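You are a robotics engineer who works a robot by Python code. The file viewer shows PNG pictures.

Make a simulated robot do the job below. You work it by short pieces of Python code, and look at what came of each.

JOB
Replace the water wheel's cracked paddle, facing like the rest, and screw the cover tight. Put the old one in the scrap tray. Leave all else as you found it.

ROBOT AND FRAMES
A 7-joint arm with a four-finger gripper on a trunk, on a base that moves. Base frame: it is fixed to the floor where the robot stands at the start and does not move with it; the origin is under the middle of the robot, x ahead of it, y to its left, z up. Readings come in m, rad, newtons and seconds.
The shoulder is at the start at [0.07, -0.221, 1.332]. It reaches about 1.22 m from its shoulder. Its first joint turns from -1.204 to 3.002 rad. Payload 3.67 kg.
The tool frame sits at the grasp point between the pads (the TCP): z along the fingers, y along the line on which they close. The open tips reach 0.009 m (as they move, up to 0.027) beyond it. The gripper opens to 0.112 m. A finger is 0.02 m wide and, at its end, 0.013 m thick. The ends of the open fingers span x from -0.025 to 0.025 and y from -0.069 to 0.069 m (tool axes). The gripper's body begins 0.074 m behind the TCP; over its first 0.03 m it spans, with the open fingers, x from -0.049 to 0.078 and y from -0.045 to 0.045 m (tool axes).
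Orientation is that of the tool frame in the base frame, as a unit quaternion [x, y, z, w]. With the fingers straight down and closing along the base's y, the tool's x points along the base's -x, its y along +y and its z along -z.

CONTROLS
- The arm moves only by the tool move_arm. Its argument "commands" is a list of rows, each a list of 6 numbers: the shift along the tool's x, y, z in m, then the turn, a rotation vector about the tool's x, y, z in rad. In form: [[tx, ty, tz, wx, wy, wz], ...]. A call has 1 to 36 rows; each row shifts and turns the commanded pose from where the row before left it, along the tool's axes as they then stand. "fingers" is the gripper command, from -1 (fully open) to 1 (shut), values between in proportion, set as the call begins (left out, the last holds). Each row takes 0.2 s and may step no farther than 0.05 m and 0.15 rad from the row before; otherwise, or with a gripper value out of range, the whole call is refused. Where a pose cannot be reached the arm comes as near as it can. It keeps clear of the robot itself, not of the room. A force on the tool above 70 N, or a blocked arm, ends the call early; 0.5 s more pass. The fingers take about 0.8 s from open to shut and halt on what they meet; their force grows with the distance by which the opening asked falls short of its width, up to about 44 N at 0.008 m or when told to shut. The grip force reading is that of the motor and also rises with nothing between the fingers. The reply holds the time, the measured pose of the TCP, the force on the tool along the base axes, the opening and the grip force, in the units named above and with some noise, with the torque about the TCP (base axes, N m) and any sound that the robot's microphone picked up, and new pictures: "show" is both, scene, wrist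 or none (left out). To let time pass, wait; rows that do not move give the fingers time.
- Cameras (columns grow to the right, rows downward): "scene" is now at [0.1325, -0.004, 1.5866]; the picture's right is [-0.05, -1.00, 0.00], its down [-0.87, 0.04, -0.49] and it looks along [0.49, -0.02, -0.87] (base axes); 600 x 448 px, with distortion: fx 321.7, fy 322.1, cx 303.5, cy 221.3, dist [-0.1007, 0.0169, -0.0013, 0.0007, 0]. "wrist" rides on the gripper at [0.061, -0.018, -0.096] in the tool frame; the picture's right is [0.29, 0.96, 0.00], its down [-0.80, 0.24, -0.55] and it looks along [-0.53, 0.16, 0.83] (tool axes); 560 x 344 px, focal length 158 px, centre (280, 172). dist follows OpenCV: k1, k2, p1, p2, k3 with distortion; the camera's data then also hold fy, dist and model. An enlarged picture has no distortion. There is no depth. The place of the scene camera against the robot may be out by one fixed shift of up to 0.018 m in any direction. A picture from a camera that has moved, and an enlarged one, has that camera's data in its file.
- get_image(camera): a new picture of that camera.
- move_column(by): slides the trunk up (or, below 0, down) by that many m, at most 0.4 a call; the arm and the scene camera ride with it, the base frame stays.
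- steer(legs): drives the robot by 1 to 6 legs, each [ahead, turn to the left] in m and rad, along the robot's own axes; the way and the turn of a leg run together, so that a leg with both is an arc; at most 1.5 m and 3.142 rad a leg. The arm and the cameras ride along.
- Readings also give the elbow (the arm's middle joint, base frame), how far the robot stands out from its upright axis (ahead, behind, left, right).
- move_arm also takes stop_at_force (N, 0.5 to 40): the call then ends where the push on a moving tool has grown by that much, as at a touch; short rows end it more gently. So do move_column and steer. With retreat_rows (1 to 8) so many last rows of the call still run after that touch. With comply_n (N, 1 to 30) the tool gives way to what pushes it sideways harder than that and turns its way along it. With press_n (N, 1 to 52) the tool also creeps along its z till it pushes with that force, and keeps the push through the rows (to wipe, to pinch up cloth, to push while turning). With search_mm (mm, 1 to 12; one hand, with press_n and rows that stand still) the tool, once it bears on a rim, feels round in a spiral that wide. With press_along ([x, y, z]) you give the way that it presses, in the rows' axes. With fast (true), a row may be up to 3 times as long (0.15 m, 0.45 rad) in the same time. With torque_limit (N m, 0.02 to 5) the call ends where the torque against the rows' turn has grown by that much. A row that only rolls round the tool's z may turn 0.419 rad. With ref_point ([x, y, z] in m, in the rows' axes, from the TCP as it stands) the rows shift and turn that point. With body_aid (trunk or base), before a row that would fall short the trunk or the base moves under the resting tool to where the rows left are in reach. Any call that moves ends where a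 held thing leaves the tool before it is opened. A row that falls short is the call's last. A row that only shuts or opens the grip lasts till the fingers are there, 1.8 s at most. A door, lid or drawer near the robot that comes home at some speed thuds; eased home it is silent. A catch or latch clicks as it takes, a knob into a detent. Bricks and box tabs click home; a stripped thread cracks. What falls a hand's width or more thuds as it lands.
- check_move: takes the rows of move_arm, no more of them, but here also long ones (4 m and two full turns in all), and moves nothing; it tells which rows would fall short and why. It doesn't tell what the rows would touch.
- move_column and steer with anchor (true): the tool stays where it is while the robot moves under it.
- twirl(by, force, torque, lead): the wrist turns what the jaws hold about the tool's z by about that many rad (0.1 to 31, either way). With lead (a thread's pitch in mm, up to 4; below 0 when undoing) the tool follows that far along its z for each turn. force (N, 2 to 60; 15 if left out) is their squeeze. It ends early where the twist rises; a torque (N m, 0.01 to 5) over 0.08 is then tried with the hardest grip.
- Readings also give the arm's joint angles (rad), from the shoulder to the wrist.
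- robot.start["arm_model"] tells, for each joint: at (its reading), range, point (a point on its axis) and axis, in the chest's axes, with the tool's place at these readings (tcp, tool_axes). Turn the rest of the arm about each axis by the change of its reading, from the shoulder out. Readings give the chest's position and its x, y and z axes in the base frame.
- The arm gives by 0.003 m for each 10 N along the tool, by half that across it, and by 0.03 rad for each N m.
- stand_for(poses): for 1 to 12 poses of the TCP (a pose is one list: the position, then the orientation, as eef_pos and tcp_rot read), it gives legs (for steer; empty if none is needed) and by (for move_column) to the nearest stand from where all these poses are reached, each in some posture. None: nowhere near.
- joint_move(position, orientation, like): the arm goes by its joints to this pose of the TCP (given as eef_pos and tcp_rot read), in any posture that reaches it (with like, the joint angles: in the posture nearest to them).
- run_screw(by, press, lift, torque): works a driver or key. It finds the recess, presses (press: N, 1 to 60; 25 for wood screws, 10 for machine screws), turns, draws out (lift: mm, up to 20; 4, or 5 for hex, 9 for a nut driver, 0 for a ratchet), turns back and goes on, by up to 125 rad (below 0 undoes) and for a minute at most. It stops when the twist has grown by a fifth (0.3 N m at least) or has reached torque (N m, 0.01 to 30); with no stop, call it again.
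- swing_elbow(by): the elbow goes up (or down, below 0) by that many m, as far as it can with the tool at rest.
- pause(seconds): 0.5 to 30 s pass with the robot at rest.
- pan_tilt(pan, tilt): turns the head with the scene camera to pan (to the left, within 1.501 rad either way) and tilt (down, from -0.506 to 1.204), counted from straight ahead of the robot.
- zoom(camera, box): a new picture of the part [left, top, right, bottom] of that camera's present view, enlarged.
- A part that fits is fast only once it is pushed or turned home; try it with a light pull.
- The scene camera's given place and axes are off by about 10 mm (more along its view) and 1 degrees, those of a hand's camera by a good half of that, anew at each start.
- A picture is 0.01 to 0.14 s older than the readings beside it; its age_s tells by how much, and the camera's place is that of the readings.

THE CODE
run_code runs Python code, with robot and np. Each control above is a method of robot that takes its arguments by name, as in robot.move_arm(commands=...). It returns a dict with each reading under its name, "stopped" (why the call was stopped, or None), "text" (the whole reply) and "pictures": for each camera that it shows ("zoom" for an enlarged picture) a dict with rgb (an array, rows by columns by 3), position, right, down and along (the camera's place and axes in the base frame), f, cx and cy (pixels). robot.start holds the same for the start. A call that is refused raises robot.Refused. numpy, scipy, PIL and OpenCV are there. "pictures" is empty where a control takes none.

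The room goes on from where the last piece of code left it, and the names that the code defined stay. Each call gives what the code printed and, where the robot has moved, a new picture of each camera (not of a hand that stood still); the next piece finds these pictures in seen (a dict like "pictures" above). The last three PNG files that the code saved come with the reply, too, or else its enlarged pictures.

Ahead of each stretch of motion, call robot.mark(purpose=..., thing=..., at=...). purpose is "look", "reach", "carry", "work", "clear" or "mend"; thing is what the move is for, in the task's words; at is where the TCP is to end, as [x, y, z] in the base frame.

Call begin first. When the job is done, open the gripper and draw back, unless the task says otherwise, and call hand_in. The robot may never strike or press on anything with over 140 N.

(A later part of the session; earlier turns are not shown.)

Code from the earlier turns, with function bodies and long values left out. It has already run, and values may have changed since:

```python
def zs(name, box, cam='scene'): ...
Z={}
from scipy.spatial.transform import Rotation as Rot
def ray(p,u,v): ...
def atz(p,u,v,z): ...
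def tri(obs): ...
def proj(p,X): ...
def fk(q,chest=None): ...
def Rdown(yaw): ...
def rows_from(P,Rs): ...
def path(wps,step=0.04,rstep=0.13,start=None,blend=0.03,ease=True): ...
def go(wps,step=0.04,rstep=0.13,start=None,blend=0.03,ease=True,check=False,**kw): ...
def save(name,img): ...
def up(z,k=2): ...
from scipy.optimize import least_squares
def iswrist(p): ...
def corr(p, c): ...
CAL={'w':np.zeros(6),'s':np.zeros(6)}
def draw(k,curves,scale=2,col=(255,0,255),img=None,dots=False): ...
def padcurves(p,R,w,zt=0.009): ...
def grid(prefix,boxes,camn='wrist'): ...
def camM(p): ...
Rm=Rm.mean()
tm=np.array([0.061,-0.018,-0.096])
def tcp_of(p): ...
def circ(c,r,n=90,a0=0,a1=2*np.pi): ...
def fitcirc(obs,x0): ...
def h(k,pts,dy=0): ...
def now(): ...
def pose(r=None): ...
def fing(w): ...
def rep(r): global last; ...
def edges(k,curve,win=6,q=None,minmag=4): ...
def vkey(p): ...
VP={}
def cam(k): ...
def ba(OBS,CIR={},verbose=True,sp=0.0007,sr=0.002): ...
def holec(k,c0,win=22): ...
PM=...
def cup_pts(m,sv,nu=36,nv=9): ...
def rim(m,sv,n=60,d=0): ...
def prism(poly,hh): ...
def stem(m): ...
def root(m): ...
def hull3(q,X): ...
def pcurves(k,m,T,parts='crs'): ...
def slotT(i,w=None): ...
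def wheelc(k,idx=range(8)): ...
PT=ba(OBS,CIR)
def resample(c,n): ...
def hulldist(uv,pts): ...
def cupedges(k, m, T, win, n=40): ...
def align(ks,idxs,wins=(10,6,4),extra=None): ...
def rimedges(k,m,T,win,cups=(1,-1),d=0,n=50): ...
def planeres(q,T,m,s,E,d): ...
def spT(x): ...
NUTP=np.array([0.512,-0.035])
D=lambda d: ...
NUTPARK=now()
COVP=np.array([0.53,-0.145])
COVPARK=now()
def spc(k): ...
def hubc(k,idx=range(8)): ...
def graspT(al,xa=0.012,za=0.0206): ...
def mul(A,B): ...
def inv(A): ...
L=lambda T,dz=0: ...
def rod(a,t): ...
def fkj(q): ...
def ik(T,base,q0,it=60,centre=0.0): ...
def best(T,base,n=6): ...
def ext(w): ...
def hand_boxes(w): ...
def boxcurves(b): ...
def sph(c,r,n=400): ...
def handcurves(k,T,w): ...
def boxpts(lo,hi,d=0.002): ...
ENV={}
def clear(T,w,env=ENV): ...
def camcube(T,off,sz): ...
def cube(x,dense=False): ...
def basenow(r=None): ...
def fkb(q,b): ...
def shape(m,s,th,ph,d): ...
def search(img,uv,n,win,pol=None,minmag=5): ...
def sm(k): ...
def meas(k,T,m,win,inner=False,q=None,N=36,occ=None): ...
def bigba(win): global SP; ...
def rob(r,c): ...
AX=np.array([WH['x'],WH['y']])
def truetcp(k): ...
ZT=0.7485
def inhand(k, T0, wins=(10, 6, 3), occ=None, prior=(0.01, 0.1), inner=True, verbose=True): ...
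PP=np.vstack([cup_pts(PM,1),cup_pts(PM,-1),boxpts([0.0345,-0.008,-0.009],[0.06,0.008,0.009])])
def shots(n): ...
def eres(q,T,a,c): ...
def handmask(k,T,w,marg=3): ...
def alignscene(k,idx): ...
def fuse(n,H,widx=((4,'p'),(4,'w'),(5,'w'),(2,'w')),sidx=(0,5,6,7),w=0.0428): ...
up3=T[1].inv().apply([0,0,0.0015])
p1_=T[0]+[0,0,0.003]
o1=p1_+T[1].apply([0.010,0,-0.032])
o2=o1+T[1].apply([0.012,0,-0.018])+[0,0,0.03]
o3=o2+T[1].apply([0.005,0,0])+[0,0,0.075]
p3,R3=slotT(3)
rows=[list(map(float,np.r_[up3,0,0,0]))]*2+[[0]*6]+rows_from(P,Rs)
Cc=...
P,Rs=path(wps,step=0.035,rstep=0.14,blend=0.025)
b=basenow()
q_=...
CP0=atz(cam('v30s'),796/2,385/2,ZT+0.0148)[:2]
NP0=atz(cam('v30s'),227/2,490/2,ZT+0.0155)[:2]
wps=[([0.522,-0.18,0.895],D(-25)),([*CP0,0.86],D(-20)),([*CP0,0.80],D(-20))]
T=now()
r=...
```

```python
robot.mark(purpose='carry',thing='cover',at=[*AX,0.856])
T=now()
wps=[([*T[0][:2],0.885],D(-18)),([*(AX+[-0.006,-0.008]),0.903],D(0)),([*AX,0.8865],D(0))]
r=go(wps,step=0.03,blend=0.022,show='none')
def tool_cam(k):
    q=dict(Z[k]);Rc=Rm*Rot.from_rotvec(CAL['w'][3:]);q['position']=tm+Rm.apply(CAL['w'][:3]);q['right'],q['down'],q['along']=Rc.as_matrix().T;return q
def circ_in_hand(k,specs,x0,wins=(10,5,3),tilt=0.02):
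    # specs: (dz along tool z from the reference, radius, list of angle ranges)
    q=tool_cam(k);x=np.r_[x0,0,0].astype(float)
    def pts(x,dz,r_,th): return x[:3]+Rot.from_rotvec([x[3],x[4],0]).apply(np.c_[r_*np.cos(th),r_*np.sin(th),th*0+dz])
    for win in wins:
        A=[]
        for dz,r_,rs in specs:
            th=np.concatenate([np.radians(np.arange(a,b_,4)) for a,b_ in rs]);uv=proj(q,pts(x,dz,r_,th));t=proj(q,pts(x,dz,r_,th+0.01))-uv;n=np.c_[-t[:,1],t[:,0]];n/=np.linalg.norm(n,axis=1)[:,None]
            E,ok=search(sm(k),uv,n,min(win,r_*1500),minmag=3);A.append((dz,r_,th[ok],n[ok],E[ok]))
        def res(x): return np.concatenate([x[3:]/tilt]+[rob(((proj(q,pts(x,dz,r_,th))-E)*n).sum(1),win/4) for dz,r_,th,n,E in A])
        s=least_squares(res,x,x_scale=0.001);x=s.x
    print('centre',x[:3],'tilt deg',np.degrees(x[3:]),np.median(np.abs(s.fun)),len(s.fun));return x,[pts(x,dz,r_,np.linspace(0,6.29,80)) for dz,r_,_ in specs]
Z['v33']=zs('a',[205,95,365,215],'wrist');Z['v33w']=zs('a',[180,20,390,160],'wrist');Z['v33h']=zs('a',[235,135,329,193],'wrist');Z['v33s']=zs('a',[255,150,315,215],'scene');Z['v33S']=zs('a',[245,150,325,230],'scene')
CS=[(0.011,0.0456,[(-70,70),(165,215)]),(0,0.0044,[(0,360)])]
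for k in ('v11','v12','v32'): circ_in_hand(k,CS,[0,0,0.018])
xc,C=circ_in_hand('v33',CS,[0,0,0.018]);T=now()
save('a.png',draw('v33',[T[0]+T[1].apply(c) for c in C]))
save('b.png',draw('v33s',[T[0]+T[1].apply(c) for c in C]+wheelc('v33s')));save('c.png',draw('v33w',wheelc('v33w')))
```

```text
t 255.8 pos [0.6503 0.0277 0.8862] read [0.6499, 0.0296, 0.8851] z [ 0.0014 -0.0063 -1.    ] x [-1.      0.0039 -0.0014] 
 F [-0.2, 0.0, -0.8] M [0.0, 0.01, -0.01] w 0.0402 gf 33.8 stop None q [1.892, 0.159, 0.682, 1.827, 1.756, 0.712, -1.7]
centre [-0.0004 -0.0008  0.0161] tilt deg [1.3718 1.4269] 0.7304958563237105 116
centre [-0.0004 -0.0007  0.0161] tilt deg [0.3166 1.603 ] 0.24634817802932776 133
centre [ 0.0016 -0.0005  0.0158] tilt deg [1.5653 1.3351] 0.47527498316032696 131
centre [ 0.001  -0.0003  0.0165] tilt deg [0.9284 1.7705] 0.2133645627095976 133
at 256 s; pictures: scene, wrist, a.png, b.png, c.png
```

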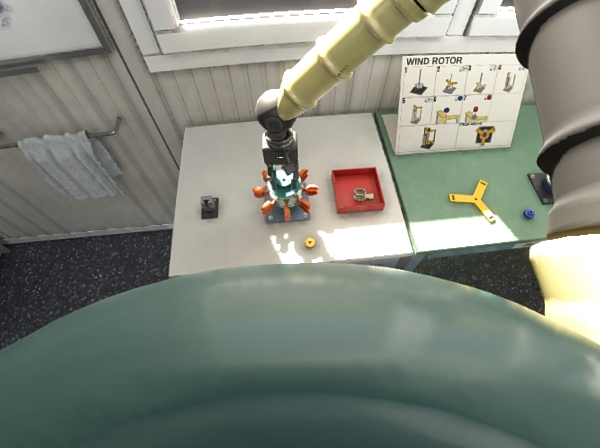

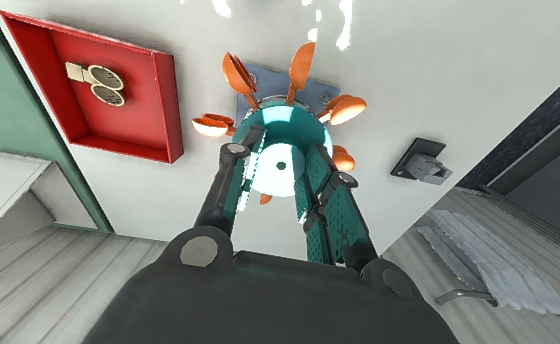

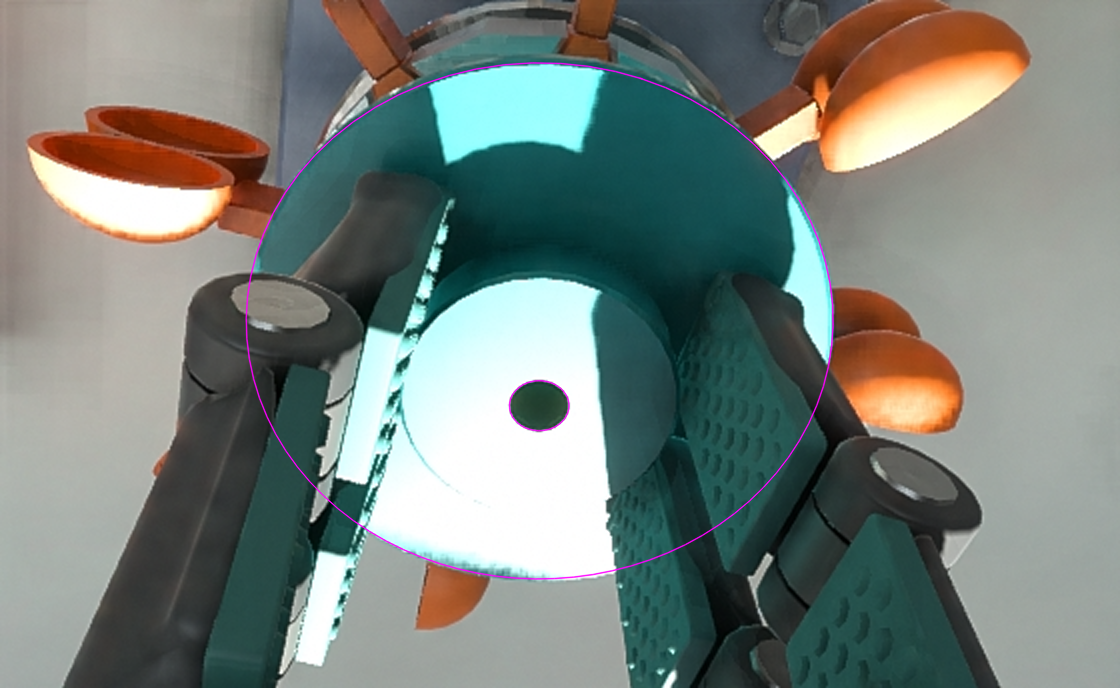

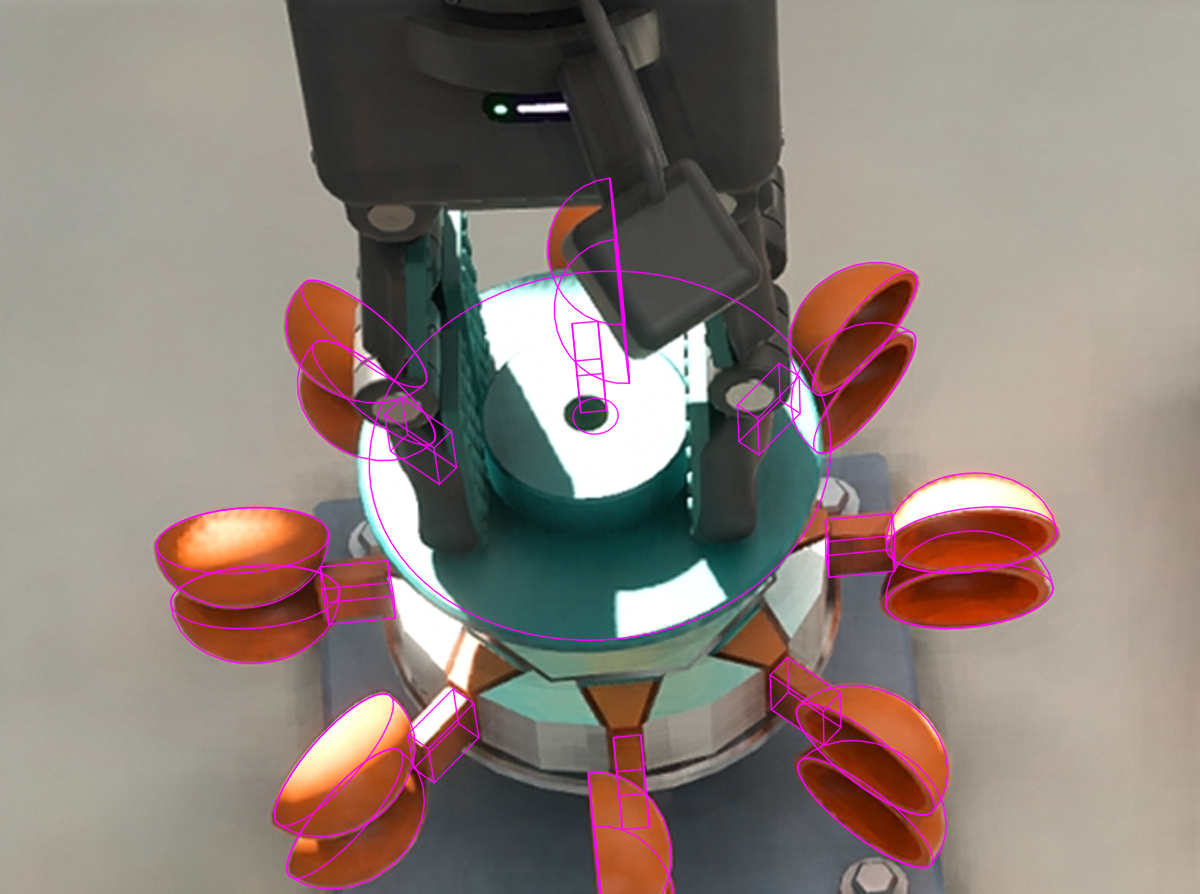

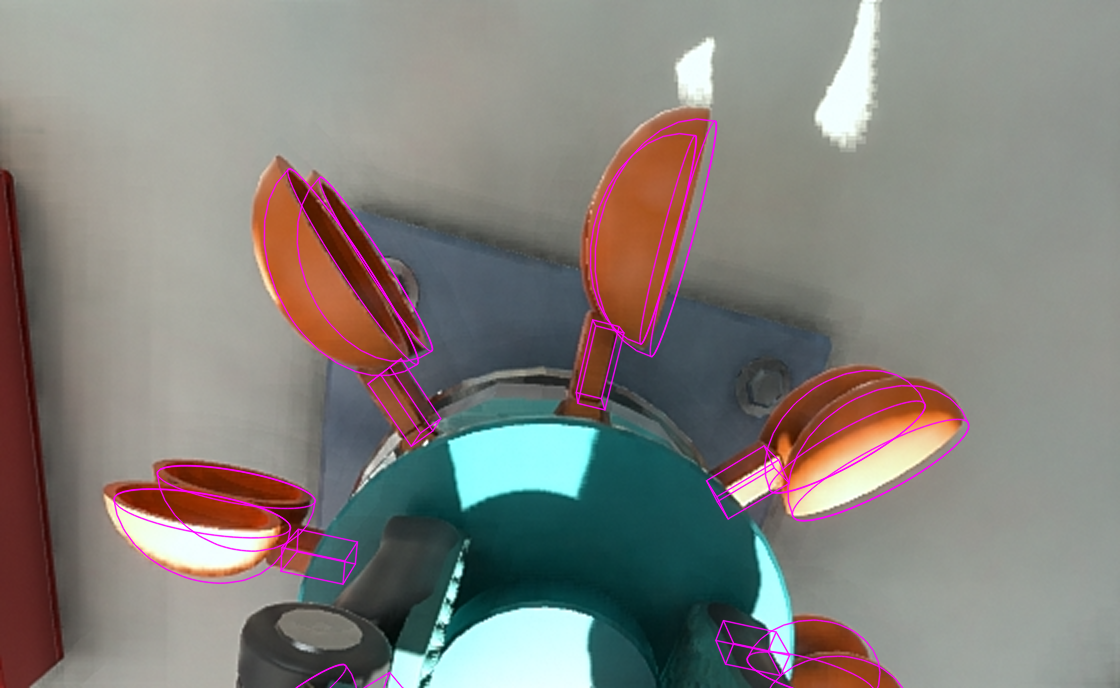

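```python
def alignw(ks,wins=(9,5,3),sp=0.001,sr=0.002):
    key=vkey(Z[ks[0][0]]);x=np.zeros(6)
    for win in wins:
        VP[key]=x;A=[(k,i,meas(k,slotT(i),PM,win*Z[k]['f']/500)) for k,idx in ks for i in idx]
        def res(x): return np.concatenate([x[:3]/sp,x[3:]/sr]+[eres(corr(corr(Z[k],CAL['w']),x),slotT(i),a,win/4)/2 for k,i,a in A])
        s=least_squares(res,x,x_scale=0.001);x=s.x
    VP[key]=x;print('wrist align',x*1000,np.median(np.abs(s.fun)))
    return truetcp(ks[0][0])
def ellc(k,c0,r0,win=5):
    th=np.linspace(0,2*np.pi,60,endpoint=False);n=np.c_[np.cos(th),np.sin(th)];c=np.array(c0,float);r=np.array(r0,float)*np.ones(2)
    for w_ in (win,2.5):
        E,ok=search(sm(k),c+n*r,n,w_,minmag=3);E=E[ok]
        def res(x):
            d=(E-x[:2]);return rob((np.hypot(d[:,0]/x[2]+x[4]*d[:,1]/x[3],d[:,1]/x[3])-1)*x[2],0.7)
        s=least_squares(res,np.r_[c,r,0]);c,r=s.x[:2],s.x[2:4]
    return c,r
alignscene('v33S',(2,4,5,6))
Tt=alignw([('v33w',[4,5,6]),('v33',[6])]);print(Tt[0],Tt[1].as_matrix()[:,2],now()[0])
cw_=ellc('v33h',proj(cam('v33h'),Tt[0]+Tt[1].apply(xc[:3]))[0],(25,22));cs_=ellc('v33s',(293,206.5),(11,9));print(cw_,cs_)
Xh,e=tri([(cam('v33h'),*cw_[0]),(cam('v33s'),*cs_[0])]);print('hole tri',Xh,e,'by hand model',Tt[0]+Tt[1].apply(xc[:3]),'axis',AX)
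for z in (0.868,0.870,0.872): print(z,atz(cam('v33h'),*cw_[0],z),atz(cam('v33s'),*cs_[0],z))
# the same for the first grip, when the cover sat on the stud
T11=alignw([('v11',[1,2,7,6])]);print('first grip',T11[0],T11[0]+T11[1].apply([-0.0004,-0.0007,0.0161]))
save('a.png',draw('v33w',wheelc('v33w')))
```

```text
scene align [ 0.0164  0.0095 -0.0422  0.0139  0.1567 -0.0534] 0.44027012436871066
wrist align [ 1.2043  1.0665  0.4533 -0.5255  0.4592  0.3072] 0.30720280950351886
[0.6511 0.0292 0.8864] [ 0.0018 -0.0056 -1.    ] [0.6503 0.0277 0.8862]
(array([275.6617, 182.0999]), array([30.9832, 26.4077])) (array([292.5538, 206.2005]), array([10.8974,  9.0882]))
hole tri [0.6507 0.029  0.8688] [0.0, 0.0] by hand model [0.6502 0.0288 0.8699] axis [0.6522 0.0273]
0.868 [0.6512 0.0291 0.868 ] [0.6513 0.029  0.868 ]
0.87 [0.6501 0.0288 0.87  ] [0.6498 0.0289 0.87  ]
0.872 [0.6489 0.0285 0.872 ] [0.6484 0.0288 0.872 ]
wrist align [-1.263   0.2118 -0.4453 -0.0685 -0.8618 -0.6904] 0.21941306555514684
first grip [0.652  0.0262 0.8565] [0.652  0.0271 0.8404]
at 256 s; pictures: a.png
```

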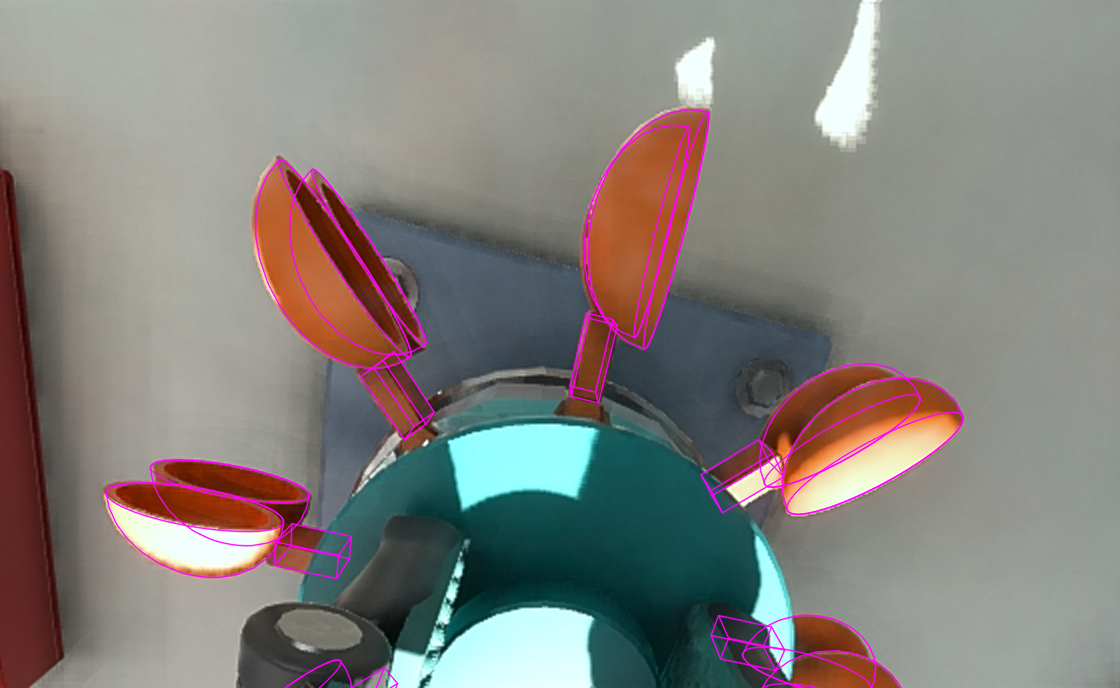

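```python
def wrows(steps,R): return [list(map(float,np.r_[R.inv().apply(s_),0,0,0])) for s_ in steps]
steps=[[0.0012,-0.0012,-0.001],[0.0005,-0.0005,-0.0015],[0,0,-0.0015]]+[[0,0,-0.002]]*3+[[0,0,-0.004]]*4+[[0,0,-0.002]]*4
robot.mark(purpose='carry',thing='cover',at=[*AX,0.856])
r=rep(robot.move_arm(commands=wrows(steps,Tt[1]),stop_at_force=5,show='none'))
Z['v34']=zs('a',[205,95,365,215],'wrist');Z['v34w']=zs('a',[180,20,390,160],'wrist');Z['v34s']=zs('a',[255,150,315,215],'scene')
Tt=alignw([('v34w',[4,5,6]),('v34',[6])]);xc,C=circ_in_hand('v34',CS[:1],xc[:3],wins=(3,));print(Tt[0],Tt[0]+Tt[1].apply(xc[:3]))
save('a.png',up(Z['v34']));save('b.png',up(Z['v34s']))
```

```text
t 258.0 pos [0.6531 0.0267 0.8723] read [0.6542, 0.0267, 0.8714] z [ 0.0004 -0.0051 -1.    ] x [-1.      0.0033 -0.0004] 
 F [-0.4, 0.6, 0.7] M [0.02, 0.01, -0.02] w 0.0402 gf 34.9 stop stopped in row 9: the force on the tool changed by as much as was asked; the commanded pose now lies on the row's line, as far along as the tool got q [1.869, 0.157, 0.674, 1.808, 1.744, 0.705, -1.703]
wrist align [ 0.2707  0.4998  0.8549 -0.3185 -0.6375  0.7395] 0.256570708607019
centre [ 0.0013 -0.0004  0.0168] tilt deg [0.149  0.6364] 0.3407188343500839 44
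[0.6539 0.0271 0.8719] [0.6526 0.0266 0.8551]
at 258 s; pictures: scene, wrist, a.png, b.png
```

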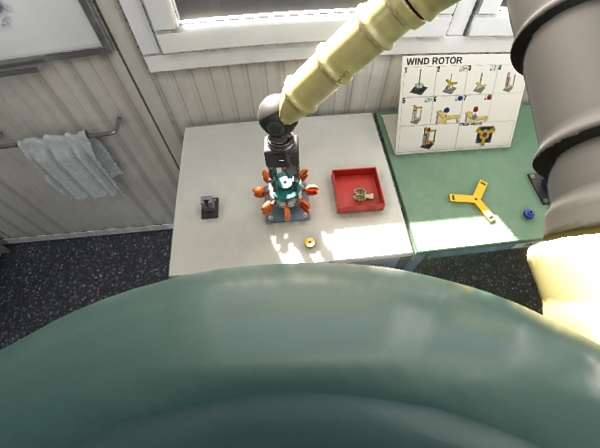

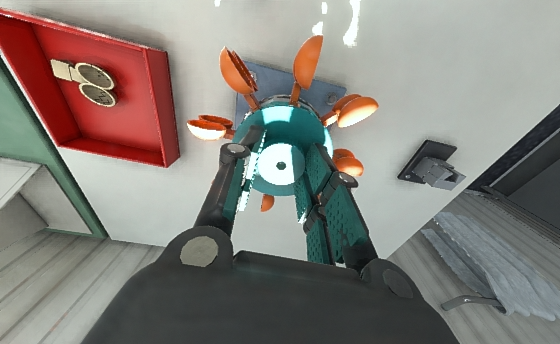

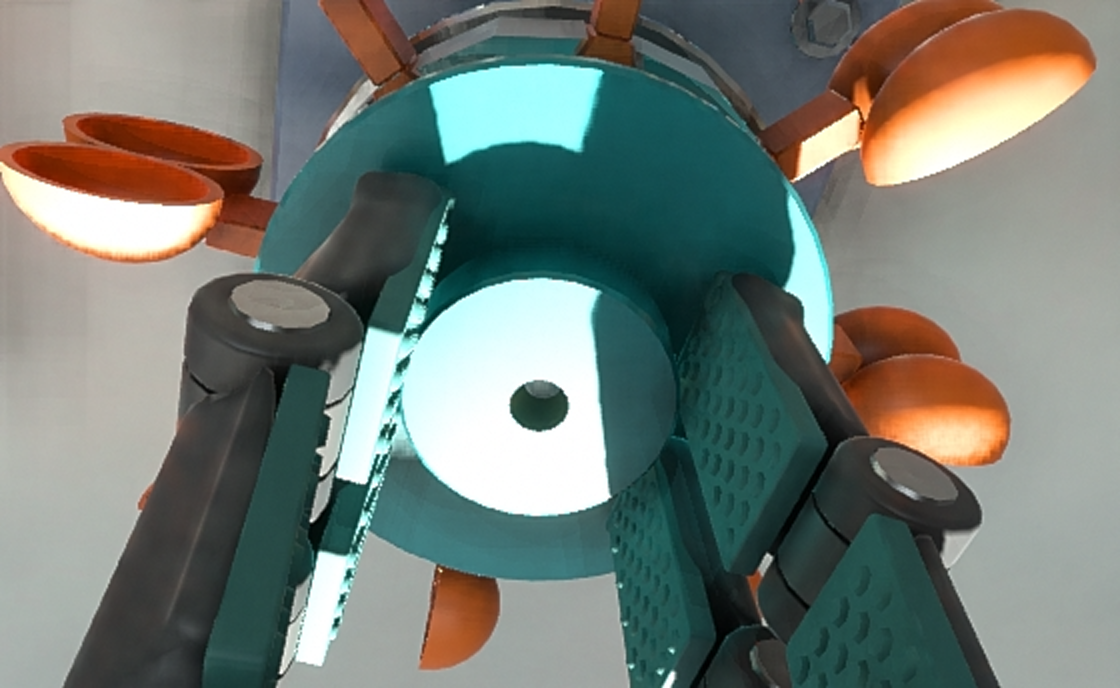

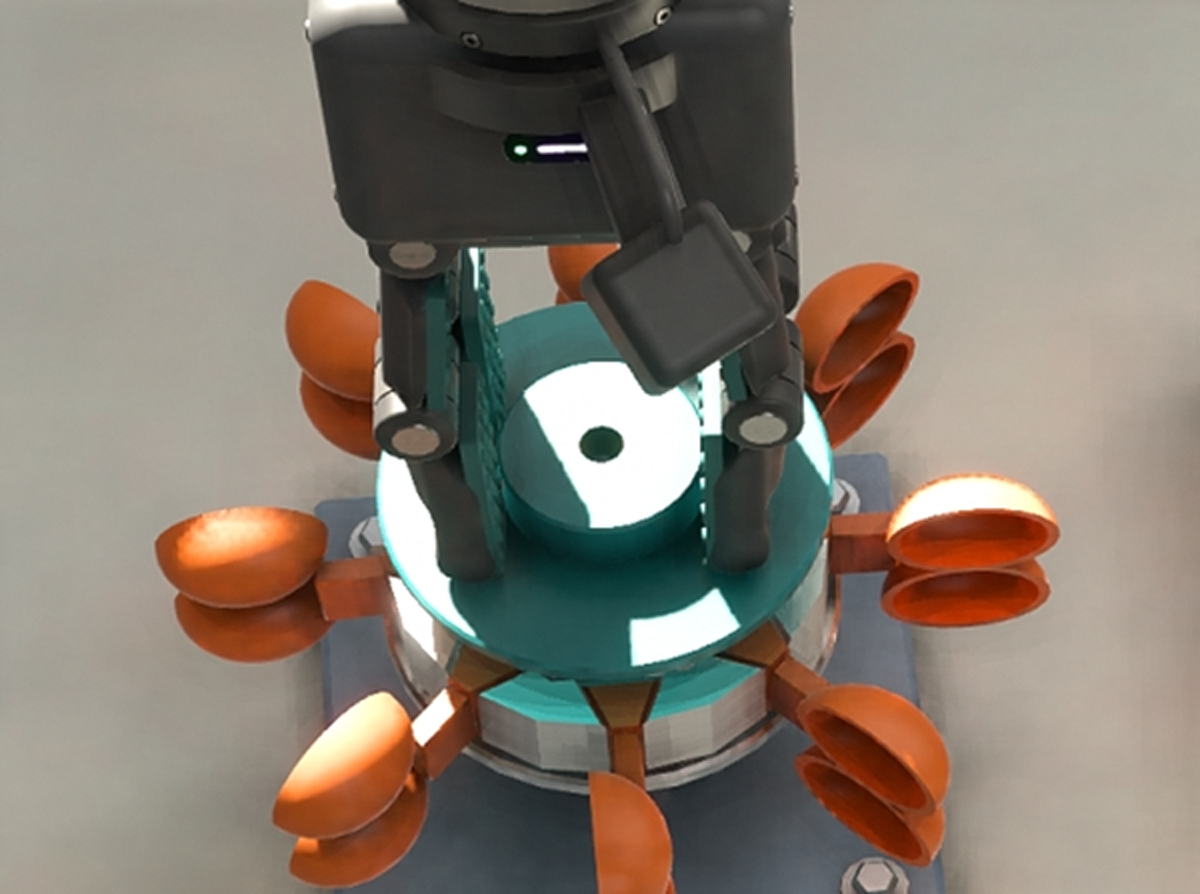

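```python
steps=[[-0.0006,0.0006,0.0],[0,0,-0.001],[0,0,-0.0015]]+[[0,0,-0.002]]*8
robot.mark(purpose='carry',thing='cover',at=[*AX,0.856])
r=rep(robot.move_arm(commands=wrows(steps,Tt[1]),stop_at_force=6,show='none'))
Z['v35']=zs('a',[205,95,365,215],'wrist');Z['v35w']=zs('a',[180,20,390,160],'wrist');Z['v35s']=zs('a',[255,150,315,215],'scene')
Tt=alignw([('v35w',[4,5,6]),('v35',[6])]);print(Tt[0],Tt[0]+Tt[1].apply(xc[:3]))
save('a.png',up(Z['v35']));save('b.png',up(Z['v35s']))
```

```text
t 261.0 pos [0.6531 0.0269 0.8554] read [0.6537, 0.0268, 0.8551] z [ 0.0002 -0.0065 -1.    ] x [-1.      0.0042 -0.0002] 
 F [-0.3, 0.2, 1.3] M [0.09, 0.04, -0.02] w 0.0402 gf 33.7 stop stopped in row 11: the force on the tool changed by as much as was asked; the commanded pose now lies on the row's line, as far along as the tool got q [1.845, 0.15, 0.667, 1.791, 1.726, 0.693, -1.695]
wrist align [ 0.5217  1.1375  0.3772 -0.4923 -0.3103  0.4946] 0.23654885612309634
[0.6541 0.0277 0.8557] [0.6528 0.0272 0.8389]
at 261 s; pictures: scene, wrist, a.png, b.png
```

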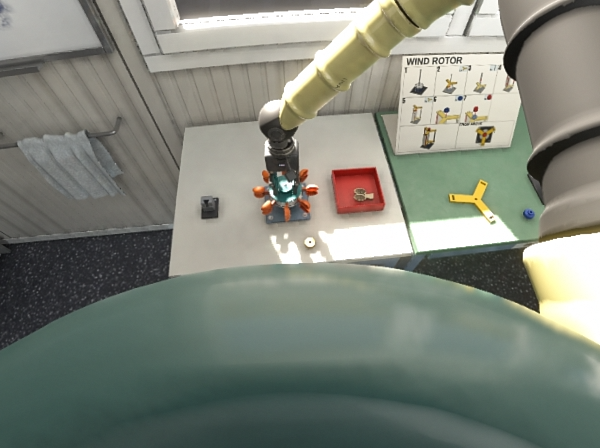

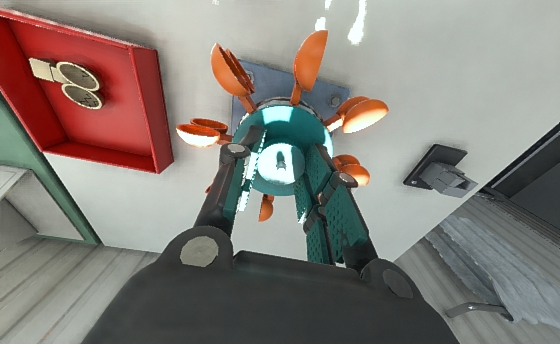

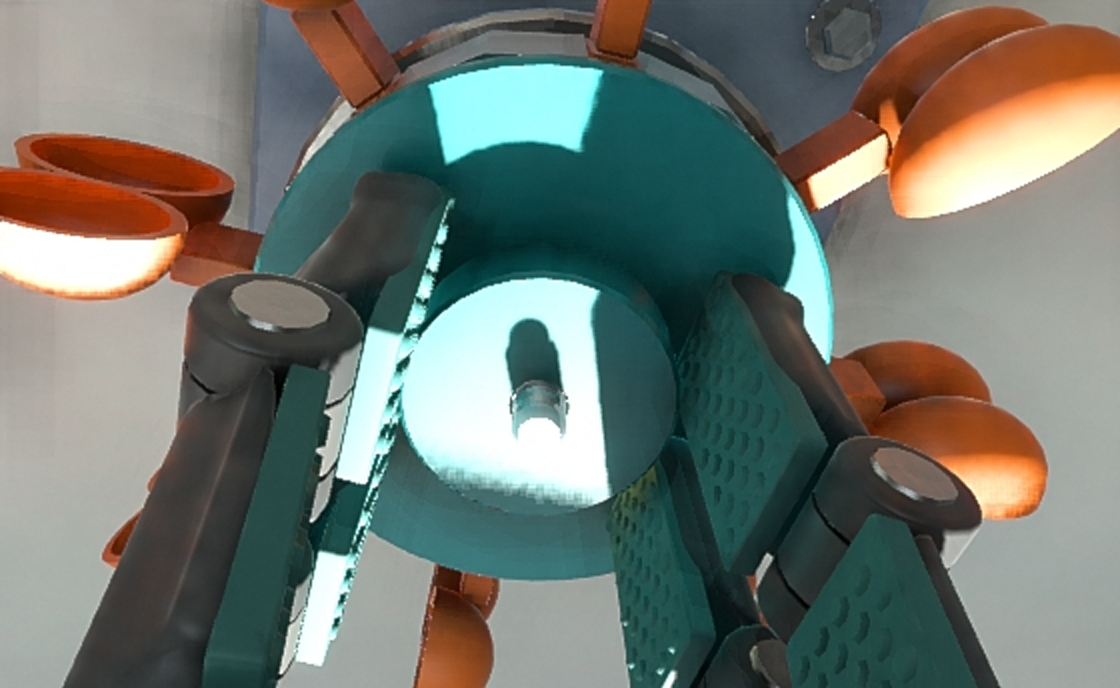

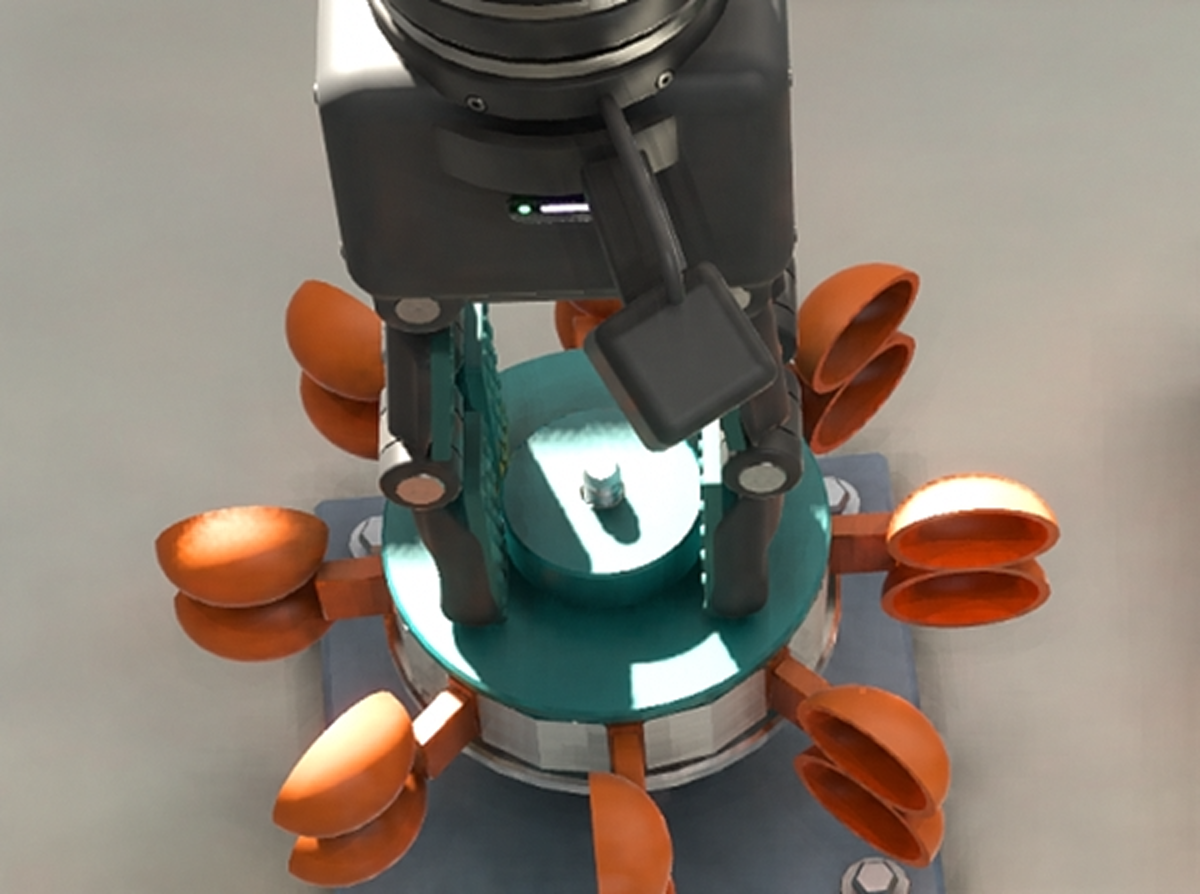

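```python
T=now()
robot.mark(purpose='clear',thing='cover',at=[*AX,0.89])
P,Rs=path([([*T[0][:2],0.893],D(0)),([*(NP0+[0.004,0.002]),0.885],D(0)),([*NP0,0.83],D(0)),([*NP0,0.797],D(0))],step=0.033,blend=0.022,start=(T[0]+[0,0,0.002],T[1]))
for p,R in zip(P,Rs): 
    c=clear((p,R),0.05,{k:v for k,v in ENV.items() if k not in('cover',)})
    print(p,{k:float(v[0]) for k,v in c.items()})
robot.mark(purpose='reach',thing='cover nut',at=[*NP0,0.7778])
r=rep(robot.move_arm(commands=[[0]*6,[0,0,-0.002,0,0,0]]+rows_from(P,Rs),fingers=fing(0.05),show='none'))
Z['v36']=zs('a',[205,95,365,215],'wrist');Z['v36h']=zs('a',[235,120,329,178],'wrist');Z['v36s']=zs('a',[262,168,308,202],'scene')
T=now()
save('a.png',draw('v36h',[circ([*NP0,ZT+0.0155],0.015),circ([*NP0,ZT+0.0155],0.004)]));save('b.png',np.vstack([Z['hub']['rgb'],Z['v36s']['rgb']]))
```

```text
[0.6531 0.0269 0.8574] {'hub': 9.1, 'new': 9.2, 'pad1': 11.7, 'pad5': 12.5, 'pad6': 13.6, 'pad7': 13.6, 'pad2': 13.7}
[0.6531 0.0269 0.8727] {'hub': 21.4, 'pad7': 23.0, 'new': 24.2, 'pad1': 24.5}
[0.6421 0.022  0.8906] {'hub': 23.8}
[0.6158 0.0103 0.8908] {'hub': 20.7}
[ 0.5878 -0.0021  0.8891] {}
[ 0.5599 -0.0145  0.8875] {}
[ 0.5325 -0.0267  0.8853] {}
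[ 0.5171 -0.0336  0.8696] {}
[ 0.5144 -0.0349  0.8398] {}
[ 0.5135 -0.0353  0.8092] {}
[ 0.5135 -0.0353  0.797 ] {'table': 22.4}
t 264.1 pos [ 0.5151 -0.0349  0.7954] read [0.5142, -0.0348, 0.7965] z [ 0.0007  0.0029 -1.    ] x [-1.     -0.0059 -0.0007] 
 F [0.7, 0.1, 0.7] M [0.0, -0.01, 0.0] w 0.0498 gf 0.0 stop None q [1.805, 0.175, 0.536, 2.07, 1.222, 0.597, -1.187]
at 264 s; pictures: scene, wrist, a.png, b.png
```

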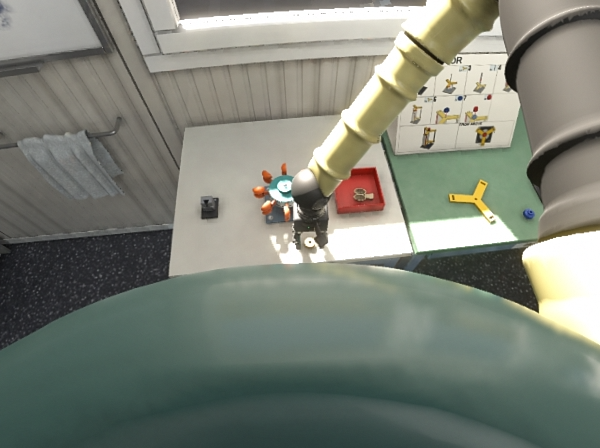

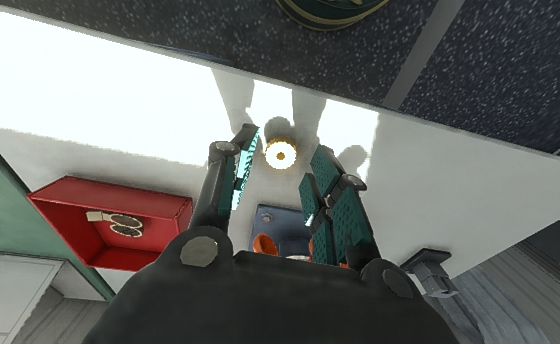

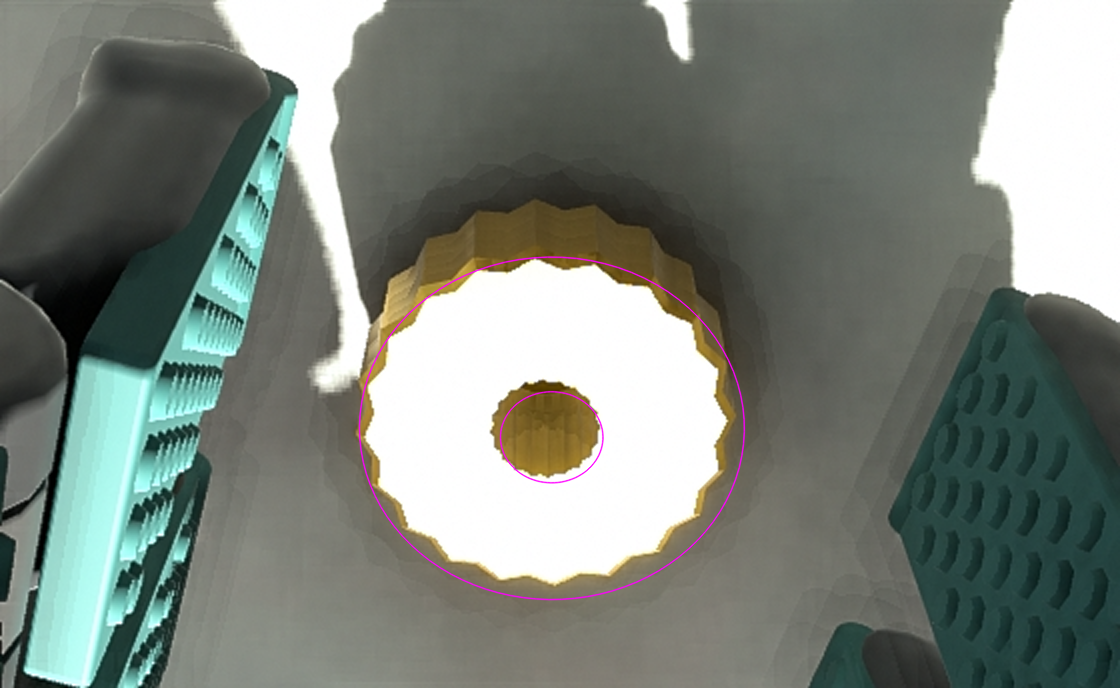

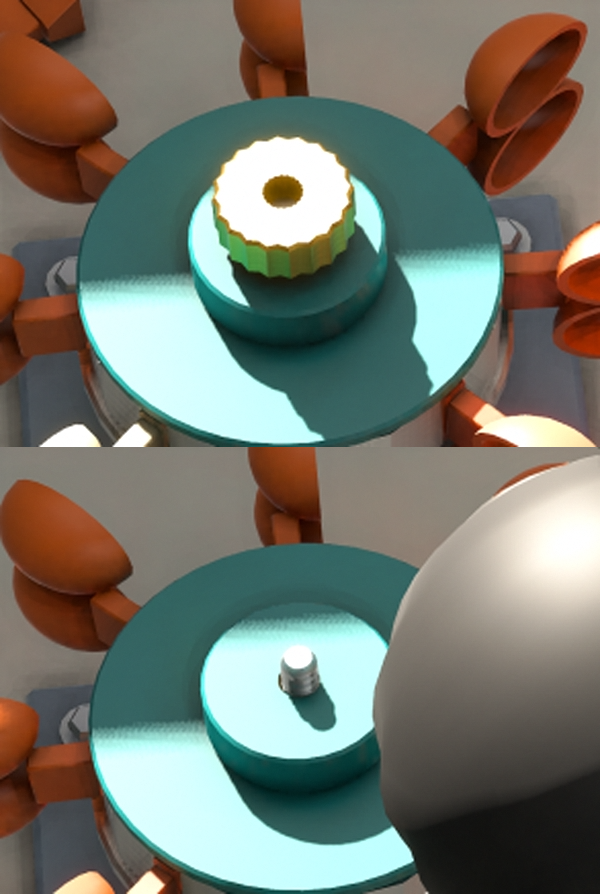

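```python
Np=atz(cam('v36h'),546/2,429/2,ZT+0.0155);print(Np)
r=go([([*Np[:2],0.7785],D(0))],step=0.005,stop_at_force=5,fingers=fing(0.042),show='none')
r=rep(robot.move_arm(commands=[[0]*6],fingers=fing(0.022),show='none'))
Z['v37']=zs('a',[205,95,365,215],'wrist');save('a.png',up(Z['v37']));NUT2=now()
if 0.024<r['gripper_width']<0.031:
    T=now()
    robot.mark(purpose='carry',thing='cover nut',at=[*AX,0.876])
    wps=[([*T[0][:2],0.885],D(0)),([*(AX+[-0.008,-0.004]),0.90],D(0)),([*AX,0.884],D(0))]
    r=go(wps,step=0.03,blend=0.022,show='none')
    Z['v38']=zs('a',[205,95,365,215],'wrist');Z['v38w']=zs('a',[180,20,390,160],'wrist');Z['v38h']=zs('a',[235,135,329,193],'wrist');Z['v38s']=zs('a',[262,160,308,200],'scene');Z['v38S']=zs('a',[245,150,325,230],'scene')
    save('b.png',up(Z['v38h']));save('c.png',up(Z['v38s']))
```

```text
[ 0.513  -0.0359  0.764 ]
t 265.6 pos [ 0.5121 -0.0356  0.7805] read [0.5124, -0.0365, 0.7807] z [-0.001   0.0028 -1.    ] x [-1.      0.0029  0.001 ] 
 F [-0.3, 1.0, -0.3] M [0.02, -0.01, -0.04] w 0.0422 gf 0.0 stop None q [1.775, 0.173, 0.531, 2.054, 1.19, 0.599, -1.161]
t 266.4 pos [ 0.5116 -0.0368  0.7806] read [0.5143, -0.0363, 0.7813] z [-0.0009 -0.     -1.    ] x [-1.      0.0044  0.0009] 
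 F [-0.5, -1.0, 1.4] M [0.01, 0.02, 0.01] w 0.0269 gf 21.4 stop None q [1.775, 0.169, 0.529, 2.053, 1.196, 0.599, -1.164]
t 269.1 pos [0.6539 0.0256 0.8837] read [0.6539, 0.0273, 0.8848] z [-0.001  0.002 -1.   ] x [-1.     -0.0053  0.001 ] 
 F [0.5, 0.4, -1.1] M [0.0, -0.04, 0.02] w 0.0269 gf 20.9 stop None q [1.888, 0.166, 0.682, 1.819, 1.763, 0.71, -1.723]
at 269 s; pictures: scene, wrist, a.png, b.png, c.png
```

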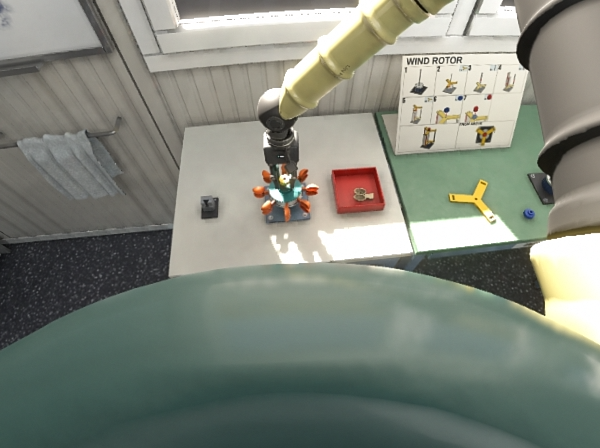

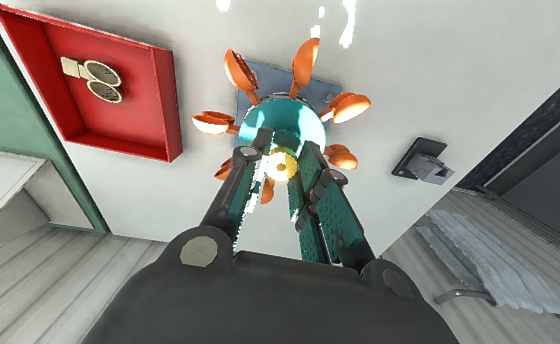

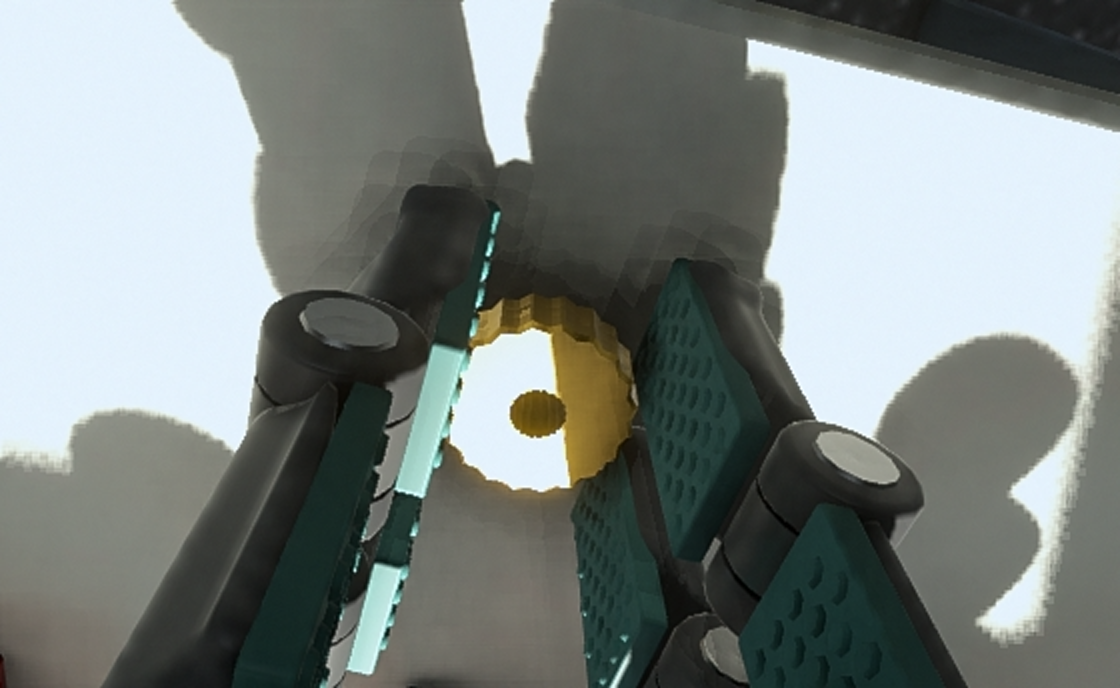

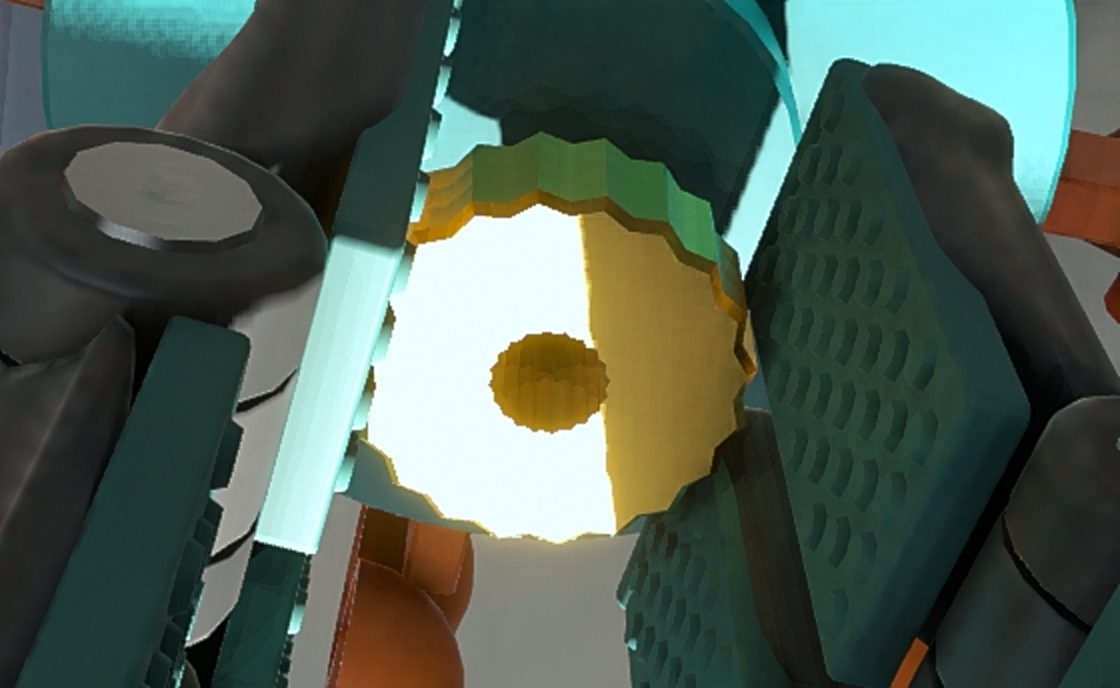

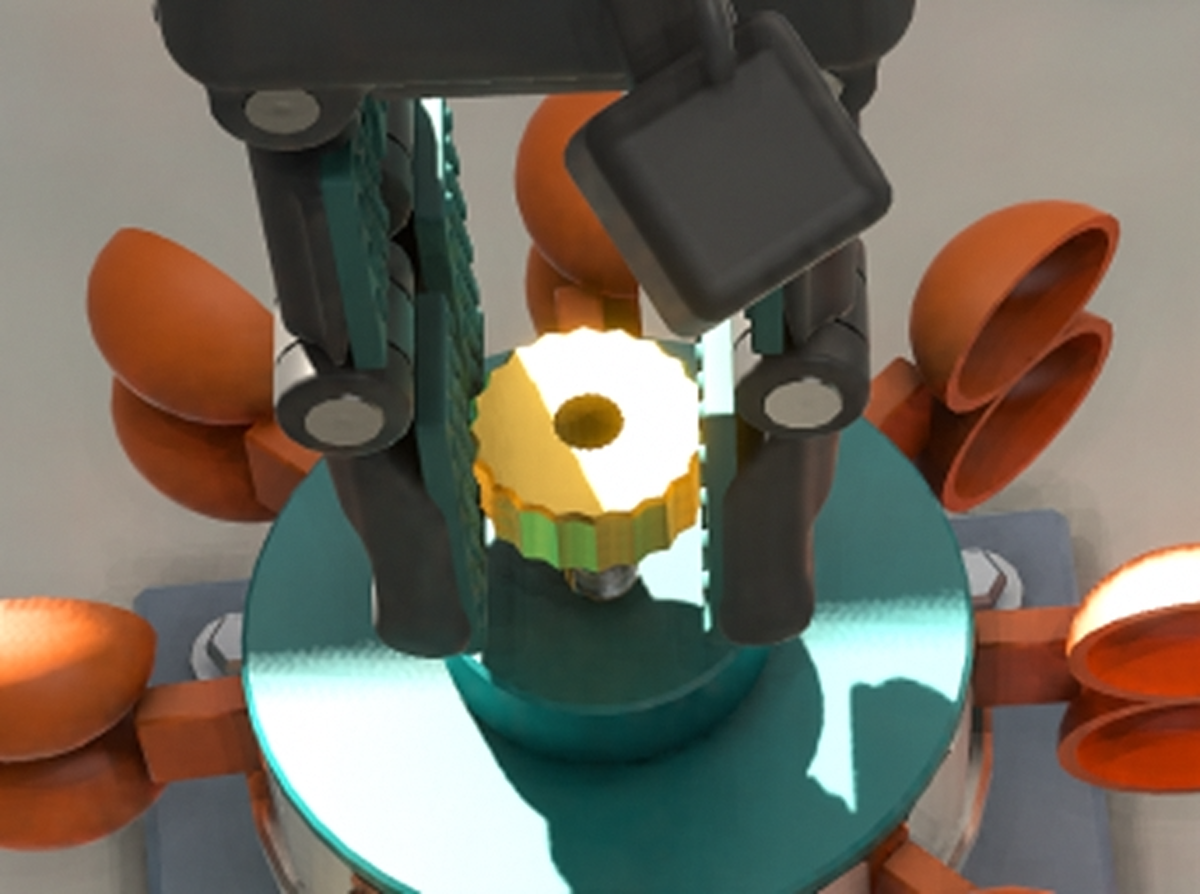

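```python
alignscene('v38S',(2,4,5,6))
Tt=alignw([('v38w',[4,5,6]),('v38',[6,2])]);print(Tt[0],Tt[1].as_matrix()[:,2],now()[0])
cw_=ellc('v38h',(274.5,191),(29,25));cs_=ellc('v38s',(294.5,210.5),(17,14));print(cw_,cs_)
Xh,e=tri([(cam('v38h'),*cw_[0]),(cam('v38s'),*cs_[0])]);print('hole tri',Xh,e,'axis',AX)
# references: hole of the seated nut, and the nut's place in the hand when it came off
c0=ellc('hub',(282.4,191),(20,16));print('seated',c0,atz(cam('hub'),*c0[0],PT['nut'][2]),PT['nut'],PT['nut2'])
for k,c in (('v7',(269,211)),('v38',(269,207))):
    cc=ellc(k,c,(14,12));o,d=ray(tool_cam(k),*cc[0]);print(k,cc,[o+d*(z-o[2])/d[2] for z in (0.012,0.014,0.016)])
print('in tool',Tt[1].inv().apply(Xh-Tt[0]))
for z in (0.868,0.869,0.870): print(z,atz(cam('v38h'),*cw_[0],z),atz(cam('v38s'),*cs_[0],z))
```

```text
scene align [ 0.0222 -0.0194 -0.0484  0.0881  0.19   -0.0687] 0.4610847146748861
wrist align [ 1.6905  1.1362  0.1011 -0.3699  0.7376  0.2597] 0.2702629673733464
[0.6544 0.0276 0.8842] [-0.0008  0.0028 -1.    ] [0.6539 0.0256 0.8837]
(array([274.0645, 190.6188]), array([29.2688, 24.6034])) (array([293.803 , 210.5336]), array([17.2495, 13.7508]))
hole tri [0.6548 0.0275 0.8676] [0.0001, 0.0001] axis [0.6522 0.0273]
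seated (array([282.3029, 191.1932]), array([19.8949, 16.1491])) [0.6523 0.0272 0.8543] [0.6523 0.0273 0.8543] [0.6521 0.0274 0.8551]
v7 (array([269.365 , 210.1062]), array([12.4509, 11.3478])) [array([ 0.0012, -0.0003,  0.012 ]), array([-0.   ,  0.   ,  0.014]), array([-0.0012,  0.0004,  0.016 ])]
v38 (array([268.3829, 206.4628]), array([13.8403, 11.4733])) [array([ 0.0023, -0.0009,  0.012 ]), array([ 0.0011, -0.0006,  0.014 ]), array([-0.0001, -0.0002,  0.016 ])]
in tool [-0.0004 -0.0001  0.0166]
0.868 [0.6547 0.0275 0.868 ] [0.6544 0.0274 0.868 ]
0.869 [0.6541 0.0274 0.869 ] [0.6537 0.0274 0.869 ]
0.87 [0.6535 0.0272 0.87  ] [0.6529 0.0273 0.87  ]
at 269 s; pictures: none, as the robot has not moved
```

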